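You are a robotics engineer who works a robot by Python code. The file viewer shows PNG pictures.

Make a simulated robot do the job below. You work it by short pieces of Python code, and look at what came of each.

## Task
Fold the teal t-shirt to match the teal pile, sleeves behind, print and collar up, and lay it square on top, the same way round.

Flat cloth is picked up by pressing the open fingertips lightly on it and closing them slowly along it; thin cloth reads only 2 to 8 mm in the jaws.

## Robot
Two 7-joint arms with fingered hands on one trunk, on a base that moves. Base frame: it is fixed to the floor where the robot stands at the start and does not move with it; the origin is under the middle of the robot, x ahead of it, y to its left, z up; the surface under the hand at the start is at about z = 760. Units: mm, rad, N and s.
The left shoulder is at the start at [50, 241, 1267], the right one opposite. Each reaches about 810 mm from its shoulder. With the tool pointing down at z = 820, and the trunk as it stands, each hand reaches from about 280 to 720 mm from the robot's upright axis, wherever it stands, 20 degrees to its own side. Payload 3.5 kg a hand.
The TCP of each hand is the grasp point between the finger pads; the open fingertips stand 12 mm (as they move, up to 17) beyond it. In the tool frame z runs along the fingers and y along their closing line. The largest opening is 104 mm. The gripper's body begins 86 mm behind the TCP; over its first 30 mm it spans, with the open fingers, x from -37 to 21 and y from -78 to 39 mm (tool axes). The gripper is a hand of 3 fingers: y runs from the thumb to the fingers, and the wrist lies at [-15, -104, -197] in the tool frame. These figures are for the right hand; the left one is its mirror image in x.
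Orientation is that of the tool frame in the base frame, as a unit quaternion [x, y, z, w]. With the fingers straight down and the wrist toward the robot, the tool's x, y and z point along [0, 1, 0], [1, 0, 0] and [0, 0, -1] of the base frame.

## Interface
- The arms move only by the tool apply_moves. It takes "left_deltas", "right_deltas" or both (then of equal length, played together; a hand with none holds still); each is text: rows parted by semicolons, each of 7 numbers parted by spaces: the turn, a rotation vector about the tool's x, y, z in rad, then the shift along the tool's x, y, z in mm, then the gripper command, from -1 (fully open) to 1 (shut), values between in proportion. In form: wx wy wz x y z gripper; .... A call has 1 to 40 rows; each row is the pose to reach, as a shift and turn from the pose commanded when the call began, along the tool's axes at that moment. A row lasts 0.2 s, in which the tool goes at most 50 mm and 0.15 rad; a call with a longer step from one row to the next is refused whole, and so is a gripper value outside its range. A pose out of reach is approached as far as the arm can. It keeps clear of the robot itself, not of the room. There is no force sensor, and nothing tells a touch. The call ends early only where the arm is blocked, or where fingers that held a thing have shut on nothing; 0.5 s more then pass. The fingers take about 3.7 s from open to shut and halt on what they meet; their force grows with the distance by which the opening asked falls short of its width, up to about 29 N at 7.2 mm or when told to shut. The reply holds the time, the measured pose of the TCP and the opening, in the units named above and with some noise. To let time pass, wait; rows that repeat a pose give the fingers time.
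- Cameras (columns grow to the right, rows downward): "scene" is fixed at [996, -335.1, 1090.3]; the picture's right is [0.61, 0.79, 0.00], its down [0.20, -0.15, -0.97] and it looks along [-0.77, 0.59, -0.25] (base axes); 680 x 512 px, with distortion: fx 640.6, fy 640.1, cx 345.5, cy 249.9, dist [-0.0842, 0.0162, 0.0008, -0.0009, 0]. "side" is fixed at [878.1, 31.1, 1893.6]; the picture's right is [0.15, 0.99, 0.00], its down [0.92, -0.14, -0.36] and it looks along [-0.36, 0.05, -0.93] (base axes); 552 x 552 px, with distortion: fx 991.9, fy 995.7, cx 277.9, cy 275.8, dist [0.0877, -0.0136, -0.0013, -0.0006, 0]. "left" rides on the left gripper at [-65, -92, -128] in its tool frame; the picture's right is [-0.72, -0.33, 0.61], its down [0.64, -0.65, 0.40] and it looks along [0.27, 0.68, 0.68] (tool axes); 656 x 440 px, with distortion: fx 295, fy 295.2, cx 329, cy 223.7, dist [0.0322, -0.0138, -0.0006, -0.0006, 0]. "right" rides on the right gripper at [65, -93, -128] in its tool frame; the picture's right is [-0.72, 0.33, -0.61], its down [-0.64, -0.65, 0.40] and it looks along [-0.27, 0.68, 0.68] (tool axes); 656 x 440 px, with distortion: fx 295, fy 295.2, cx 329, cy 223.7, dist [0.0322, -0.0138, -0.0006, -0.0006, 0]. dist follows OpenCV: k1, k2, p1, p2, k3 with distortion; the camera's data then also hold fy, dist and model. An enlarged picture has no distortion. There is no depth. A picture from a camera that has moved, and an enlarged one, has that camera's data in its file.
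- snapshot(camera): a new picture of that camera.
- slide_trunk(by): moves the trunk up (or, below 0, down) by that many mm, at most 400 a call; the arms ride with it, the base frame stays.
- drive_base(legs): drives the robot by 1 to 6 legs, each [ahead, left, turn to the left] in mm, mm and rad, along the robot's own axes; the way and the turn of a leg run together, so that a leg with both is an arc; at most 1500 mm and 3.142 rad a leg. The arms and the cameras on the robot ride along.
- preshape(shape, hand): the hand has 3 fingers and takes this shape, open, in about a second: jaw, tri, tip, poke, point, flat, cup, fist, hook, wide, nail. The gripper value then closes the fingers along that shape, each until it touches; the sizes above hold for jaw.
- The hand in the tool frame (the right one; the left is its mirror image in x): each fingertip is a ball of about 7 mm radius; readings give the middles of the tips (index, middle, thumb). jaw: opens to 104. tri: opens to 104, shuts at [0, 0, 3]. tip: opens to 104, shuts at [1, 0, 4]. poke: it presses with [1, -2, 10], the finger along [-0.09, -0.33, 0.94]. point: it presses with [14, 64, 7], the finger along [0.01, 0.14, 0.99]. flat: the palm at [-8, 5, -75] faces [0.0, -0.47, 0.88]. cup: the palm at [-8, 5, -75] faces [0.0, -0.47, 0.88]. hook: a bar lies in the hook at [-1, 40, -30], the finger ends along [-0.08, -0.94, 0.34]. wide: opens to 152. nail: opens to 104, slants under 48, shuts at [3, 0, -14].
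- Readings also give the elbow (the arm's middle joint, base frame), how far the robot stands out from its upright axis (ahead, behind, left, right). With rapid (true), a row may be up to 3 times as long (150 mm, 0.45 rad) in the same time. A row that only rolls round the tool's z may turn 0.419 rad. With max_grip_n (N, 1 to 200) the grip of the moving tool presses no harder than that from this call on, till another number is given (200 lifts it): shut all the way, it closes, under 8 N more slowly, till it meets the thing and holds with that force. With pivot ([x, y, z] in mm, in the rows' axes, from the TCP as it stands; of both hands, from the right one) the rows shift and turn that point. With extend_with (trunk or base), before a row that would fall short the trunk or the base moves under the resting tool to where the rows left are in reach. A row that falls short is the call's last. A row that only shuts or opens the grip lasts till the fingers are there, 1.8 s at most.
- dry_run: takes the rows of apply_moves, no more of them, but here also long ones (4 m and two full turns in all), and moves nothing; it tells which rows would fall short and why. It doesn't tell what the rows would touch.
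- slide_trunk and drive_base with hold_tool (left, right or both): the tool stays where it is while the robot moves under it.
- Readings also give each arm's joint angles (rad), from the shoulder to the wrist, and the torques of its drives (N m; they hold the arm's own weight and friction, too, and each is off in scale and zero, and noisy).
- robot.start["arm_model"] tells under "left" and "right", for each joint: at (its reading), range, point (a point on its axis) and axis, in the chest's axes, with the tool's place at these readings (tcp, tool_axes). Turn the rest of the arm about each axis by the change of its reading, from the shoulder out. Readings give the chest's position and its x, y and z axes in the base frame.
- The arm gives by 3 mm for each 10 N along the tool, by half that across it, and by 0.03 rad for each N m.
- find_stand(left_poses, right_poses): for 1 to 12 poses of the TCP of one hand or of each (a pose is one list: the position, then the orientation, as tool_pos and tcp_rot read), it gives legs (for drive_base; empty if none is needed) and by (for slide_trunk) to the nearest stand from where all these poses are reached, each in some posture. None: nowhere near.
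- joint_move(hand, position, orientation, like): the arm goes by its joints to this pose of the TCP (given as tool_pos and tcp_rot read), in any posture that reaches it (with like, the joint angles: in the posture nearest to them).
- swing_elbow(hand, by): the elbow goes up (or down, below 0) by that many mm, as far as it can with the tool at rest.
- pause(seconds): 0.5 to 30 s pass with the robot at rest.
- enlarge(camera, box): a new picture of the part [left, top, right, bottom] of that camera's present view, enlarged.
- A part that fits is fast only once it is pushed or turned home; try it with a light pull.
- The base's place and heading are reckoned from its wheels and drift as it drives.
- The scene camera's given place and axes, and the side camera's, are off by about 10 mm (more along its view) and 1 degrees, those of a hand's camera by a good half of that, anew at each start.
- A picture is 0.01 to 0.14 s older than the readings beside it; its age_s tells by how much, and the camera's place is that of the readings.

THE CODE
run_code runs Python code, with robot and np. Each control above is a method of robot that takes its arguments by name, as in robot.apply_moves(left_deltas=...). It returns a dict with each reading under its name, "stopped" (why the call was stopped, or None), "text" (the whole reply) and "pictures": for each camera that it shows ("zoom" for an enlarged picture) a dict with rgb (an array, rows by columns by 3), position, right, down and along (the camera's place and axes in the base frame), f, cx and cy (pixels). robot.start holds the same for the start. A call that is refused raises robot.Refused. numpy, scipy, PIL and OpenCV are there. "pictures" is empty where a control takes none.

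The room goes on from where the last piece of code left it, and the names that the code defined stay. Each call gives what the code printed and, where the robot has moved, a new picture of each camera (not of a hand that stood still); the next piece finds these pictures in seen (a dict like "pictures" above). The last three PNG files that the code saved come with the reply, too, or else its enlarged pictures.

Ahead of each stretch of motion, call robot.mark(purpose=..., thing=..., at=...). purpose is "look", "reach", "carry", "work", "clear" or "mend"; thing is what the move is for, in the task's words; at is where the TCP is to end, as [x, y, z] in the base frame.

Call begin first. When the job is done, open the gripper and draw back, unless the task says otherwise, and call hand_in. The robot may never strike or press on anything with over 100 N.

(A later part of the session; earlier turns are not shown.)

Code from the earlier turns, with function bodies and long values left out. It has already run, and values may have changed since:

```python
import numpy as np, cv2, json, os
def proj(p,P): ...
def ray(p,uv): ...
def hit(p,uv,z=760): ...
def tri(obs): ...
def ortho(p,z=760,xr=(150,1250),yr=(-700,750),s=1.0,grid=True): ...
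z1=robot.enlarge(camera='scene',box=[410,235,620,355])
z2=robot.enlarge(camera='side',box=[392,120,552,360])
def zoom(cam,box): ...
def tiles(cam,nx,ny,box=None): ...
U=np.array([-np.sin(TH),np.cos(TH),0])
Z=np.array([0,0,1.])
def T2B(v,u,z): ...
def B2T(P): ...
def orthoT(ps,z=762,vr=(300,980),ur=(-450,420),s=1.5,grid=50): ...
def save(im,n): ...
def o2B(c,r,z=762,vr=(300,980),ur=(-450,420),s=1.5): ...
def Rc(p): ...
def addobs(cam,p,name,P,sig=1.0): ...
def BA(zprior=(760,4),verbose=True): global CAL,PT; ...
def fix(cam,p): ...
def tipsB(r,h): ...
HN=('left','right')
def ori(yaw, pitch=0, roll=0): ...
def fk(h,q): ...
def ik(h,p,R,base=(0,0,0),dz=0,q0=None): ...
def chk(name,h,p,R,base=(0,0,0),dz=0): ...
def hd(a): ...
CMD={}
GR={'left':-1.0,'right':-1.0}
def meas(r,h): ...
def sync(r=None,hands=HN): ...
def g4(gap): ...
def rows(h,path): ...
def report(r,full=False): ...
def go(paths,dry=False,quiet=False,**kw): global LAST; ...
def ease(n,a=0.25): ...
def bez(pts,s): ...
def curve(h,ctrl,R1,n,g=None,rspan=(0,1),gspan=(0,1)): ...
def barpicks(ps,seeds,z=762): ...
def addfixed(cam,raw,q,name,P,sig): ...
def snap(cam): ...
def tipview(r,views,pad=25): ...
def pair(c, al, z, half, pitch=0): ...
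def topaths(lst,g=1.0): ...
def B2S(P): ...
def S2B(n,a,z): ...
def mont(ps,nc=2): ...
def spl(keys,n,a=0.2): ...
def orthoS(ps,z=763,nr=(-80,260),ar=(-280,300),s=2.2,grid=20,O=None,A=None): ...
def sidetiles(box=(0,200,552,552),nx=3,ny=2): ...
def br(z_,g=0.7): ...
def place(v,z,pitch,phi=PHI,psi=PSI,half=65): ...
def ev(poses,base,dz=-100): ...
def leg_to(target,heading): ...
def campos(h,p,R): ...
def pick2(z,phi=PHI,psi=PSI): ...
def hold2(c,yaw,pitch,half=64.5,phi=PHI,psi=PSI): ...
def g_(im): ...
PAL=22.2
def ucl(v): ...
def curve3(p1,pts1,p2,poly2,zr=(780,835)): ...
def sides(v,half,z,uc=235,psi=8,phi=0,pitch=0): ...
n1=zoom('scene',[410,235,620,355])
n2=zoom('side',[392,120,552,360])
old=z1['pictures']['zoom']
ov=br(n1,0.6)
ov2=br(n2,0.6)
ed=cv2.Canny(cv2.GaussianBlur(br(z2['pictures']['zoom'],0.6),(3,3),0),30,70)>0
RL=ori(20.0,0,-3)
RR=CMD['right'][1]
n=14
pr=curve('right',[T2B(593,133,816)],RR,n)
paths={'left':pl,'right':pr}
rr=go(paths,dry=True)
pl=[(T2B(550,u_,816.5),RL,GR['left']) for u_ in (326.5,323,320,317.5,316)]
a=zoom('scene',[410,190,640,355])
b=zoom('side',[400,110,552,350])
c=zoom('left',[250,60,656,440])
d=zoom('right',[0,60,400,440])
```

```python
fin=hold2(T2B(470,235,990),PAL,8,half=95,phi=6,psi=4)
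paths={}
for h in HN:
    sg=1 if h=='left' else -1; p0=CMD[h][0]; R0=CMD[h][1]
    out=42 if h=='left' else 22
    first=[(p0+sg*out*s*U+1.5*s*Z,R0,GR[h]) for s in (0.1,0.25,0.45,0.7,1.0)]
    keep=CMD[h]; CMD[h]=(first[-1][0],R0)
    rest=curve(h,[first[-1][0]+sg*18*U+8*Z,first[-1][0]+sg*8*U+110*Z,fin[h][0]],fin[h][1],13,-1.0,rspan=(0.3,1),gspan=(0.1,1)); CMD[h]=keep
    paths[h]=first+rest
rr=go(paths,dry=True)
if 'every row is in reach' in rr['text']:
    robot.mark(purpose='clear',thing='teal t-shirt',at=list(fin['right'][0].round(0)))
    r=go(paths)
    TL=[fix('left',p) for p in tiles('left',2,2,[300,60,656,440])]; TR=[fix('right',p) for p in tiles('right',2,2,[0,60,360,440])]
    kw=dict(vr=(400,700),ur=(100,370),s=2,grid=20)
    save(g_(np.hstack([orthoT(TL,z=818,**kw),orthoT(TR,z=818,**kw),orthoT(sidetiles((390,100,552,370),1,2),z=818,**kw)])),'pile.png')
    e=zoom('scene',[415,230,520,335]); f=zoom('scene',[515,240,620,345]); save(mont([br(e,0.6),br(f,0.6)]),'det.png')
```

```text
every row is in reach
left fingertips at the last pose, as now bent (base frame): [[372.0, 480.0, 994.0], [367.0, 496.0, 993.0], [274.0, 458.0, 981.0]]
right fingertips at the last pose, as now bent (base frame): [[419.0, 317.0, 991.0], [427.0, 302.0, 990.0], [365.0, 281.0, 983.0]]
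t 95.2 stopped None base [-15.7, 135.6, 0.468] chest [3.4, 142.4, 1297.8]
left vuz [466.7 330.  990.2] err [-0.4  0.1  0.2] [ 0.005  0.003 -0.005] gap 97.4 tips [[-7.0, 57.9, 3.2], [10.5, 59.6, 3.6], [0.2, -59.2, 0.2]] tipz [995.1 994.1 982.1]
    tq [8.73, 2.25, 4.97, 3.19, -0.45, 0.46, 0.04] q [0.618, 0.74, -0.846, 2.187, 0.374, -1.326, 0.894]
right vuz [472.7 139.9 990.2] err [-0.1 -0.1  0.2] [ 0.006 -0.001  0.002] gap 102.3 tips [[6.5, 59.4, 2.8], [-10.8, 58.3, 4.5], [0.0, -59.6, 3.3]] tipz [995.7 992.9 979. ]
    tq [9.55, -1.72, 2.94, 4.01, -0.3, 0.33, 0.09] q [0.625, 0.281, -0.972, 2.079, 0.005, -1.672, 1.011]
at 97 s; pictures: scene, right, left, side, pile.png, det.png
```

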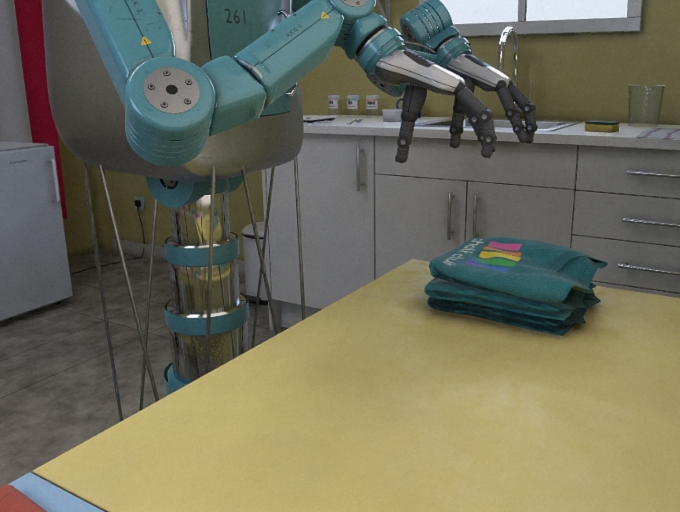

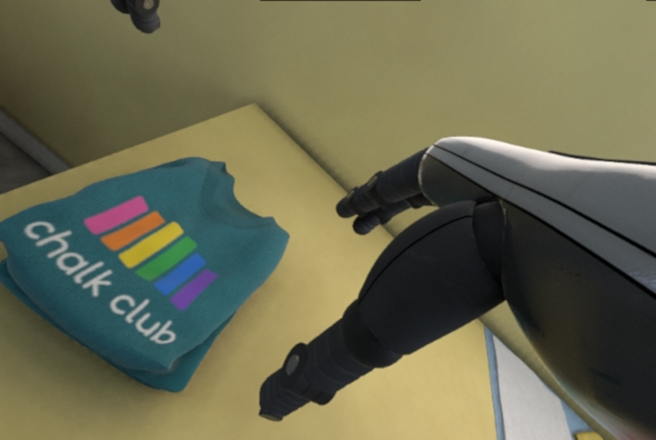

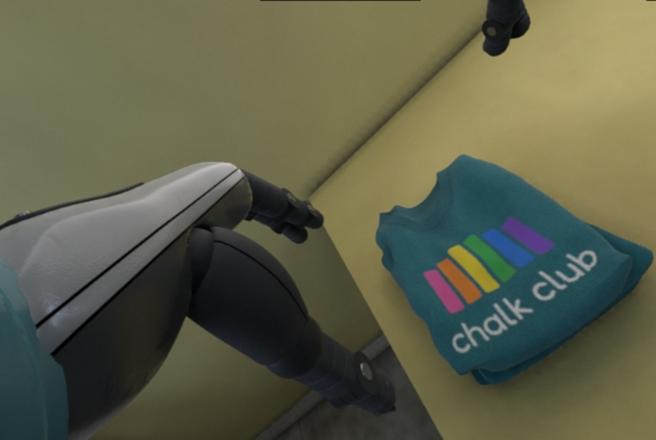

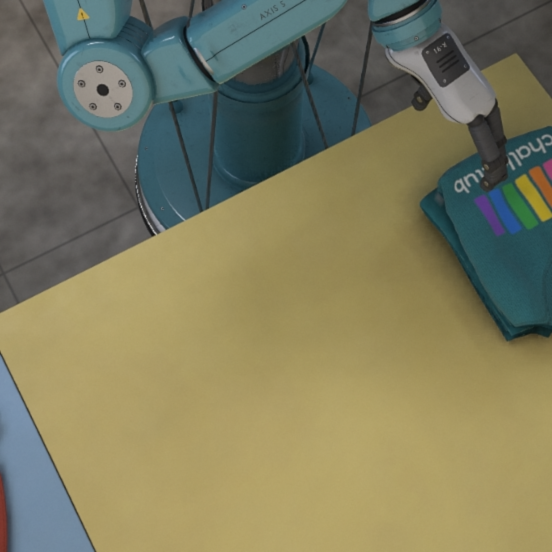

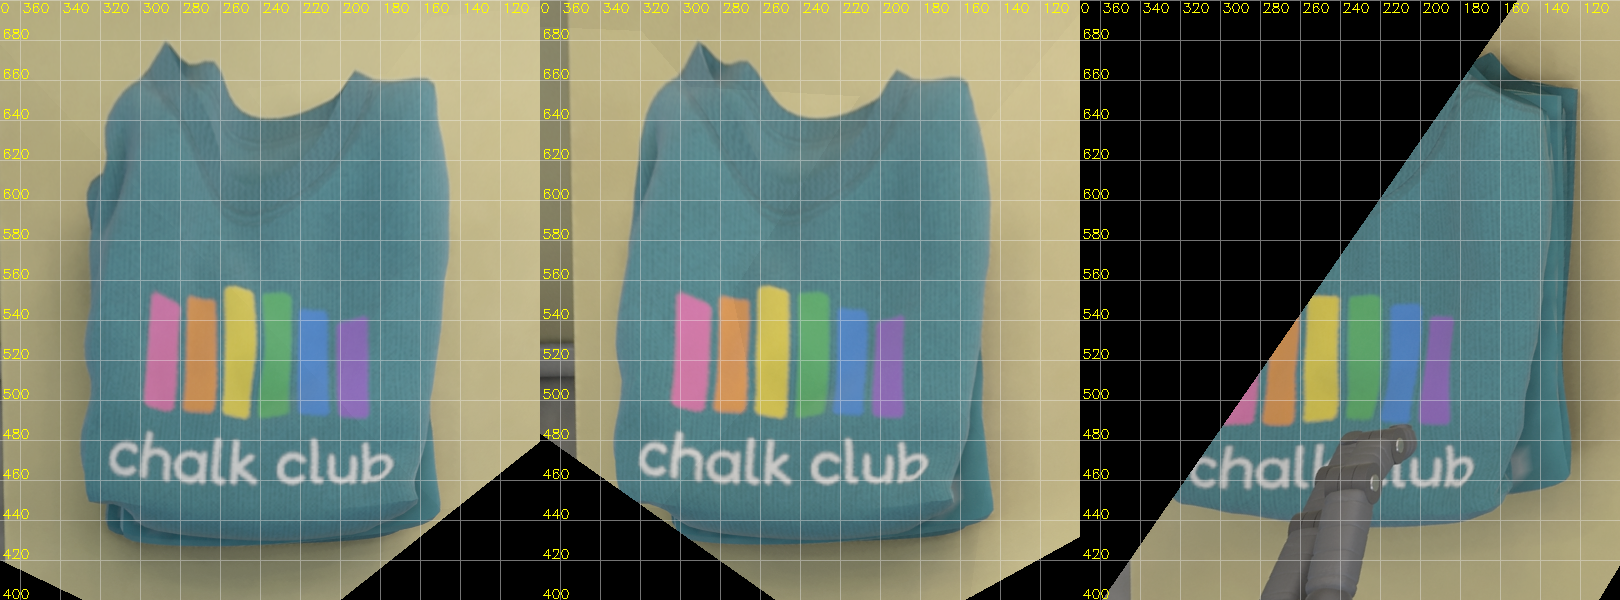

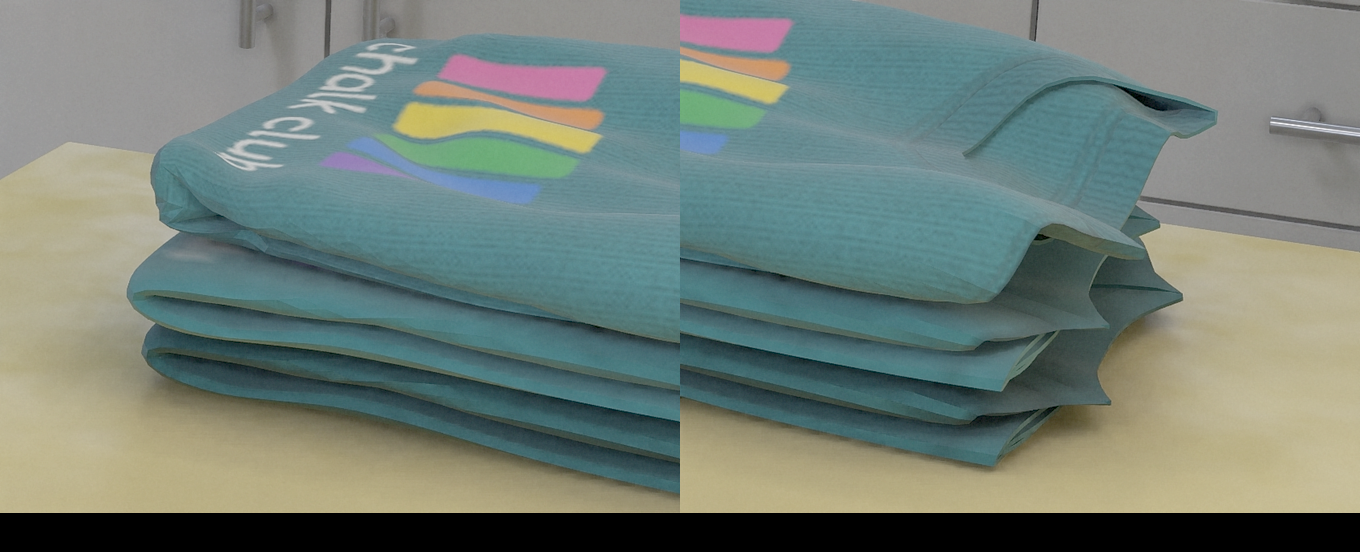

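```python
def heightmap(PA,PB,zs=np.arange(795,860,1.0),vr=(420,690),ur=(130,345),s=2,win=25):
    sc=[]
    for z_ in zs:
        A=cv2.cvtColor(orthoT(PA,z=z_,vr=vr,ur=ur,s=s,grid=0),cv2.COLOR_RGB2GRAY).astype(np.float32); B=cv2.cvtColor(orthoT(PB,z=z_,vr=vr,ur=ur,s=s,grid=0),cv2.COLOR_RGB2GRAY).astype(np.float32)
        A=cv2.GaussianBlur(A,(0,0),0.8)-cv2.GaussianBlur(A,(0,0),4); B=cv2.GaussianBlur(B,(0,0),0.8)-cv2.GaussianBlur(B,(0,0),4)
        fl=lambda x:cv2.GaussianBlur(x,(0,0),win/3)
        sc.append(fl(A*B)/np.sqrt(fl(A*A)*fl(B*B)+1e-6))
    sc=np.array(sc); return zs[sc.argmax(0)],sc.max(0)
def showH(H,C):
    print('  v\\u',*[f'{u:4d}' for u in range(320,145,-20)])
    for v in range(660,435,-20):
        print(f'{v:5d}',*[f'{H[(690-v)*2,(345-u)*2]:4.0f}' if C[(690-v)*2,(345-u)*2]>0.45 else '   .' for u in range(320,145,-20)])
H1,C1=heightmap(TL,TR); showH(H1,C1)
im=cv2.applyColorMap(np.clip((H1-795)*4,0,255).astype(np.uint8),cv2.COLORMAP_JET)[...,::-1].copy(); im[C1<0.45]=0; save(im,'h.png')
```

```text
v\u  320  300  280  260  240  220  200  180  160
  660    .  826  826  826  805  807  814  817  826
  640  822  827    .    .  808  811    .  829  824
  620  826    .  840    .    .  821  823  850    .
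  600  810  836  841  822  820  823  824  831    .
  580  818  842  839  822  821  823  821  828    .
  560  825  842    .  826  823  822  819  825    .
  540  833  841  830  828  826  821  819  827  801
  520  831  837  830  831  828  820  820  827    .
  500  832  836  831  830  823  822  825  826    .
  480  830  833  830  828  826  827  825  824  817
  460  832  832  829  827  827  826  825  827  821
  440    .    .  805  805  795  795  795  795    .
at 97 s; pictures: h.png
```

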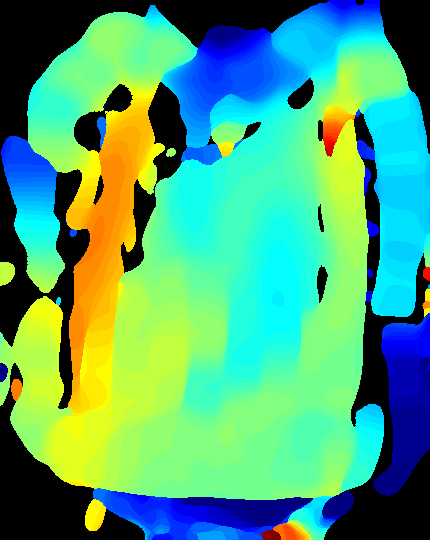

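```python
home=CMD['left']; Rp=ori(15.5,0,0); pp=T2B(567,294,0)
down=curve('left',[pp+930*Z,pp+858*Z],Rp,10,g4(60),rspan=(0,0.8),gspan=(0,0.85))+[(pp+z_*Z,Rp,g4(60)) for z_ in (851,844,837,831,827,825)]
rr=go({'left':down},dry=True)
if 'every row is in reach' in rr['text']:
    robot.mark(purpose='work',thing='teal t-shirt',at=list(down[-1][0].round(0)))
    r=go({'left':down})
    a=zoom('scene',[410,190,640,355]); c=zoom('left',[250,60,656,440]); d=zoom('right',[0,100,340,420])
    save(mont([br(x,0.6) for x in (a,c,d)]),'det.png')
```

```text
every row is in reach
left fingertips at the last pose, as now bent (base frame): [[485.0, 483.0, 822.0], [482.0, 500.0, 821.0], [370.0, 457.0, 825.0]]
t 102.6 stopped None base [-15.7, 135.6, 0.468] chest [3.3, 142.3, 1297.6]
left vuz [567.2 294.  826.6] err [ 0.2 -0.   1.6] [-0.001 -0.002 -0.002] gap 60.9 tips [[-5.8, 36.7, 3.1], [10.3, 36.6, 4.5], [0.1, -37.9, 2.6]] tipz [823.6 822.1 824. ]
    tq [10.18, -0.63, 3.72, 3.0, -0.35, 0.39, -0.03] q [0.728, 0.318, -0.998, 1.269, 0.314, -0.934, 0.696]
right vuz [472.7 139.9 990.3] err [-0.1 -0.1  0.3] [ 0.006 -0.001  0.002] gap 102.3 tips [[6.5, 59.4, 2.8], [-10.8, 58.3, 4.5], [0.0, -59.6, 3.3]] tipz [995.8 993.  979.1]
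    tq [9.14, -1.3, 2.57, 3.95, -0.35, 0.4, 0.05] q [0.625, 0.279, -0.97, 2.077, 0.005, -1.672, 1.011]
at 103 s; pictures: scene, left, side, det.png
```

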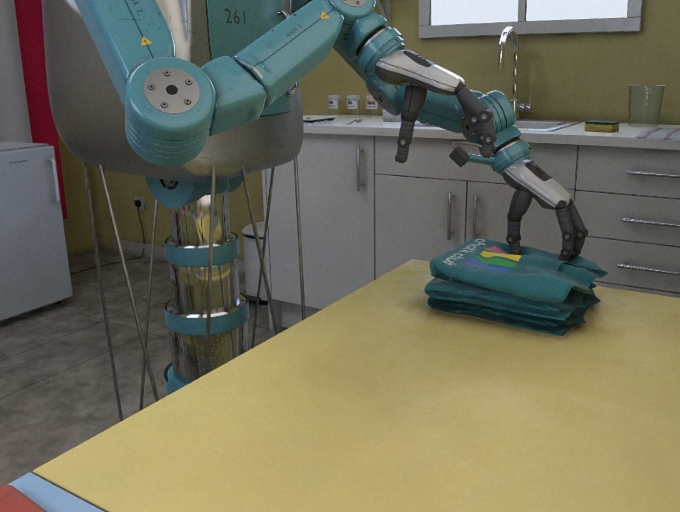

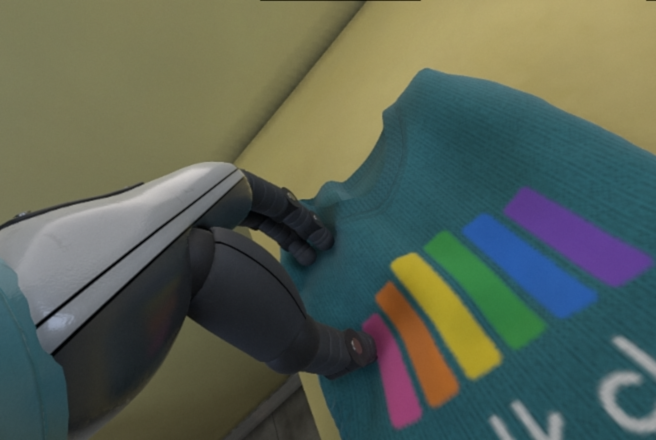

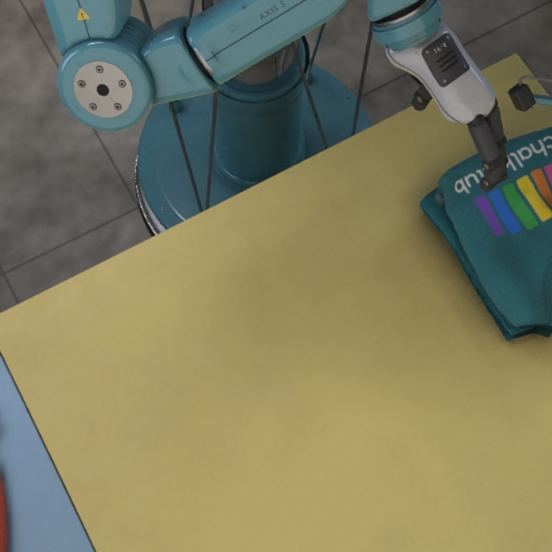

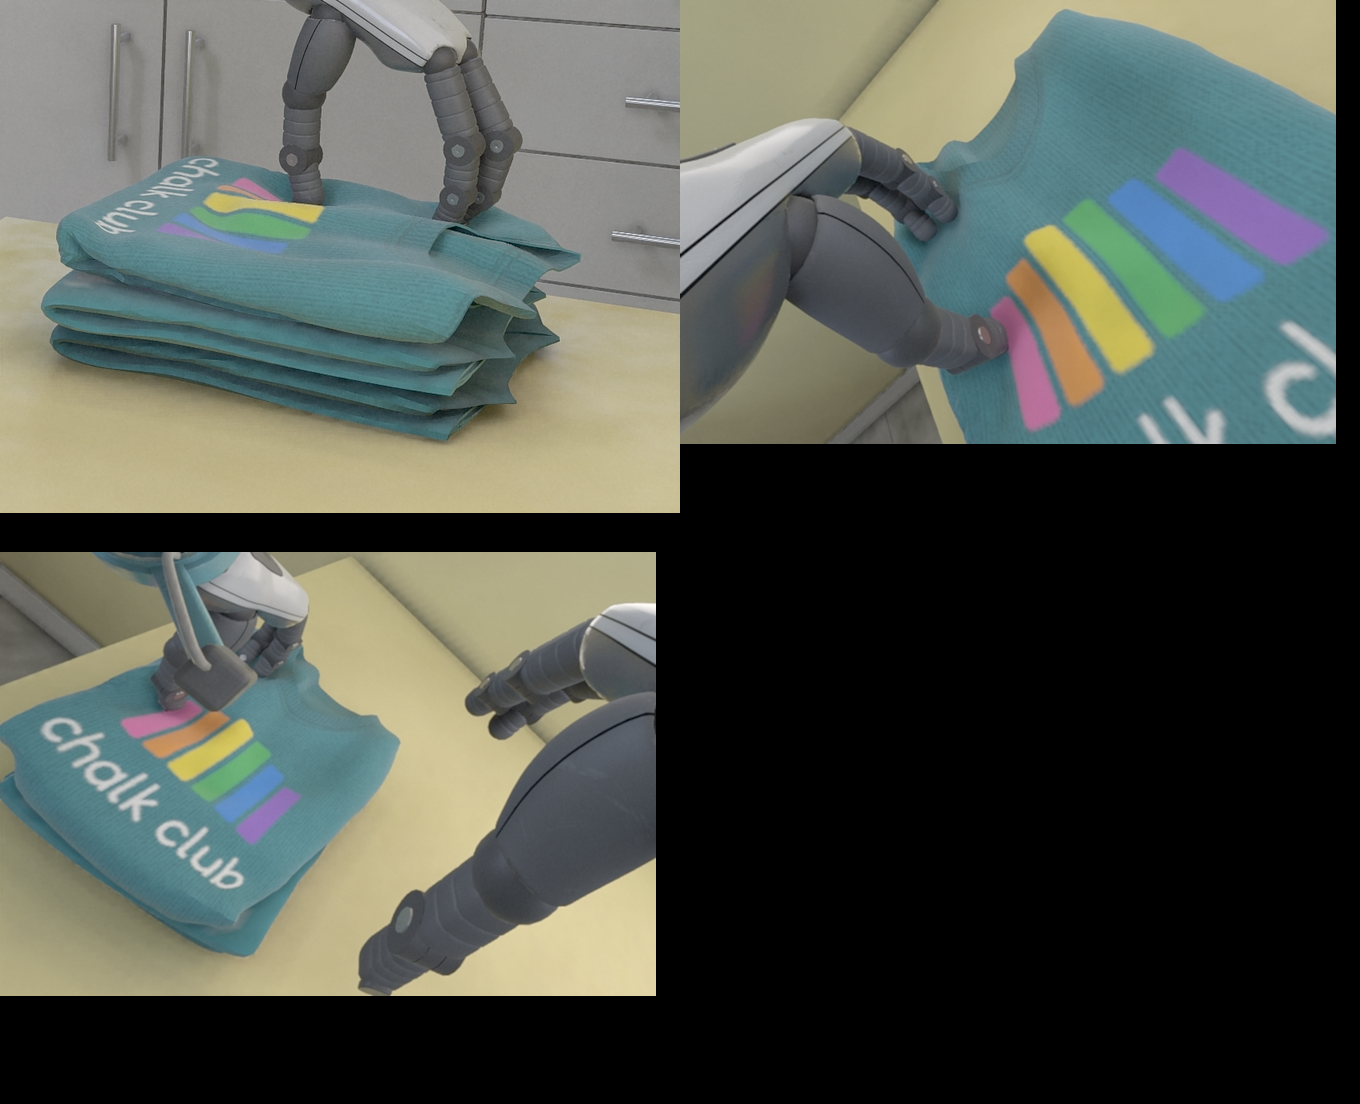

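```python
first=[(pp+z_*Z,Rp,g4(60)) for z_ in (829,836,846,858)]
keep=CMD['left']; CMD['left']=(first[-1][0],Rp)
rest=curve('left',[pp+940*Z,home[0]],home[1],10,-1.0,rspan=(0.2,1),gspan=(0,0.85)); CMD['left']=keep
robot.mark(purpose='clear',thing='teal t-shirt',at=list(home[0].round(0)))
r=go({'left':first+rest})
TL=[fix('left',p) for p in tiles('left',2,2,[300,60,656,440])]; TR=[fix('right',p) for p in tiles('right',2,2,[0,60,360,440])]
kw=dict(vr=(400,700),ur=(100,370),s=2,grid=20)
save(g_(np.hstack([orthoT(TL,z=818,**kw),orthoT(TR,z=818,**kw),orthoT(sidetiles((390,100,552,370),1,2),z=818,**kw)])),'pile.png')
H1,C1=heightmap(TL,TR); showH(H1,C1)
e=zoom('scene',[410,225,625,350]); f=zoom('left',[360,140,656,400]); save(mont([br(e,0.6),br(f,0.6)]),'det.png')
```

```text
t 105.9 stopped None base [-15.7, 135.6, 0.468] chest [3.3, 142.4, 1298.1]
left vuz [466.9 330.  991. ] err [-0.3  0.   1. ] [0.001 0.001 0.001] gap 101.8 tips [[-6.5, 58.5, 3.8], [10.0, 59.3, 4.2], [-0.1, -60.4, 1.9]] tipz [995.6 994.5 980.8]
    tq [8.56, 2.51, 4.73, 2.97, -0.46, 0.37, -0.04] q [0.621, 0.749, -0.853, 2.189, 0.375, -1.316, 0.899]
right vuz [472.8 139.9 990.2] err [ 0.  -0.2  0.2] [ 0.006 -0.001  0.002] gap 102.3 tips [[6.5, 59.4, 2.8], [-10.8, 58.3, 4.5], [0.0, -59.6, 3.3]] tipz [995.7 992.9 979. ]
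    tq [9.51, -1.85, 2.54, 4.27, -0.42, 0.34, 0.08] q [0.625, 0.281, -0.97, 2.077, 0.005, -1.67, 1.011]
  v\u  320  300  280  260  240  220  200  180  160
  660  814  813  807  809  795  809  817  812  825
  640  816  818  817    .  813  814  818  844  822
  620  821  827  827    .  813  820  823  851    .
  600    .  830  830  827  820  822  823  830    .
  580    .  832  832  828  821  822  820  827    .
  560    .  832  830  829  823  821  818    .    .
  540    .  826  827  830  826  820  818  827    .
  520    .  825  826  830  828  820  819  826    .
  500  824  829  829  830  823  822  825  826    .
  480  830  831  829  828  826  826  824  824  817
  460  831  831  829  827  826  826  825  827  821
  440    .  835  802  799  795  795  795  795    .
at 106 s; pictures: scene, left, side, pile.png, det.png
```

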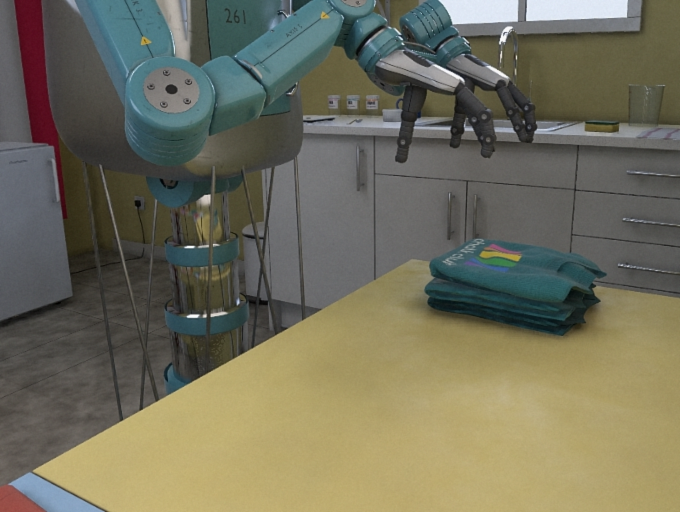

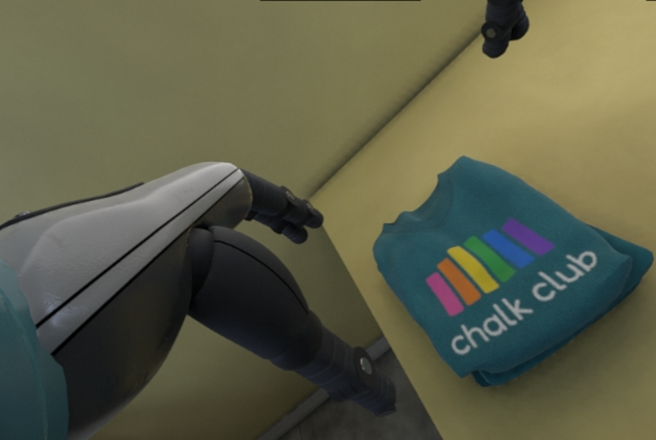

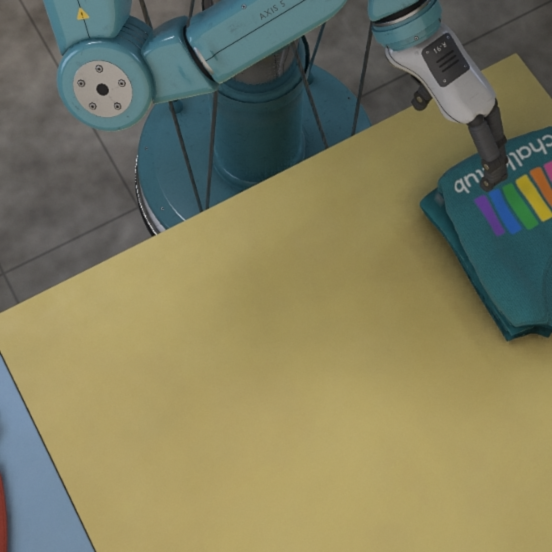

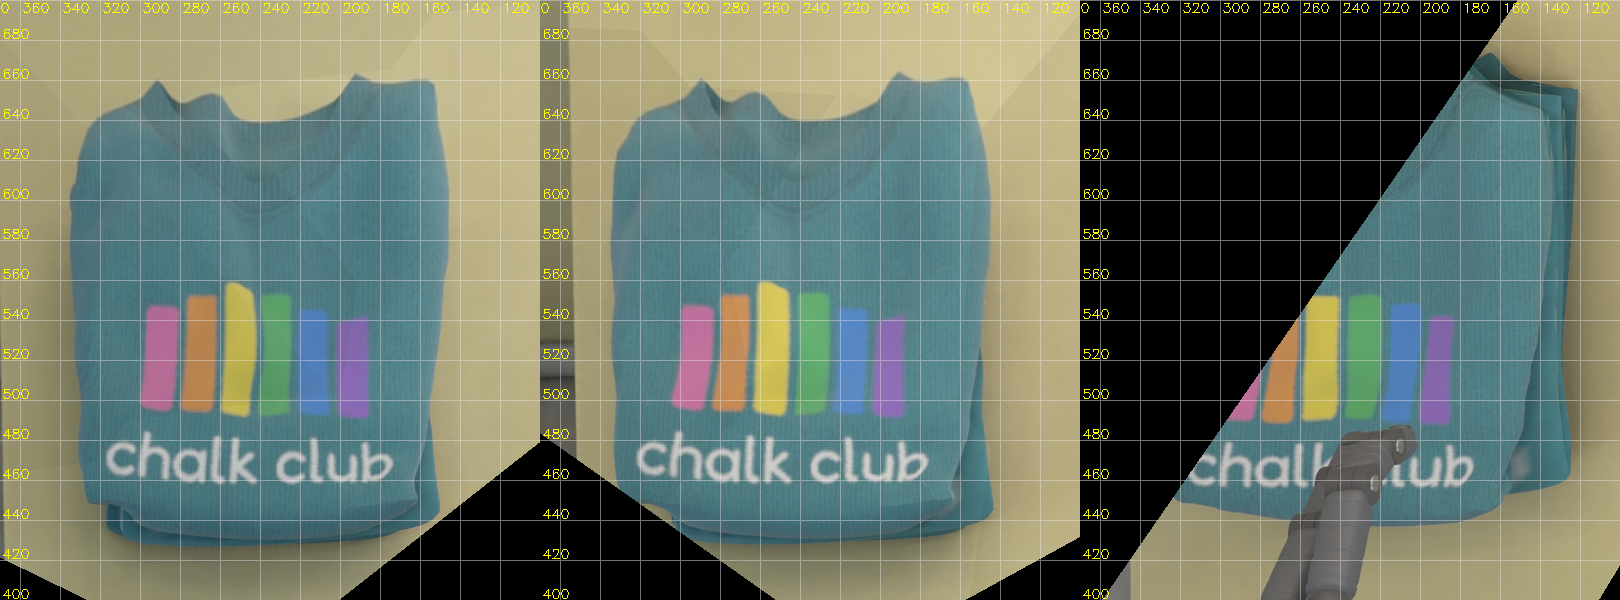

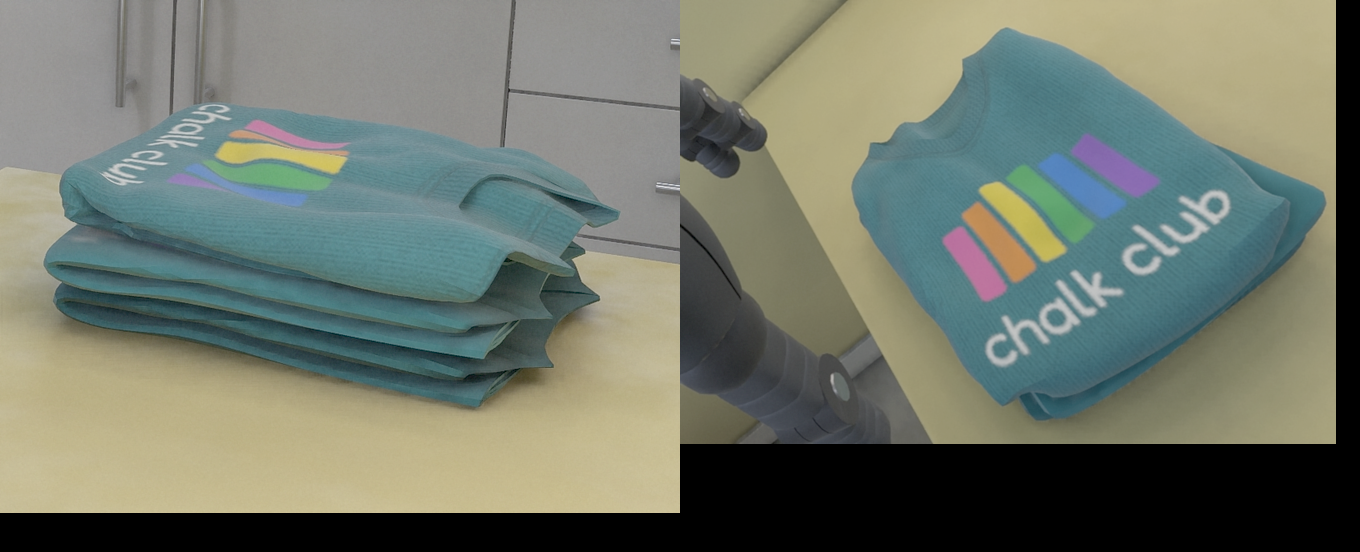

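Request:
hand_in()

```text
Handed in.
```

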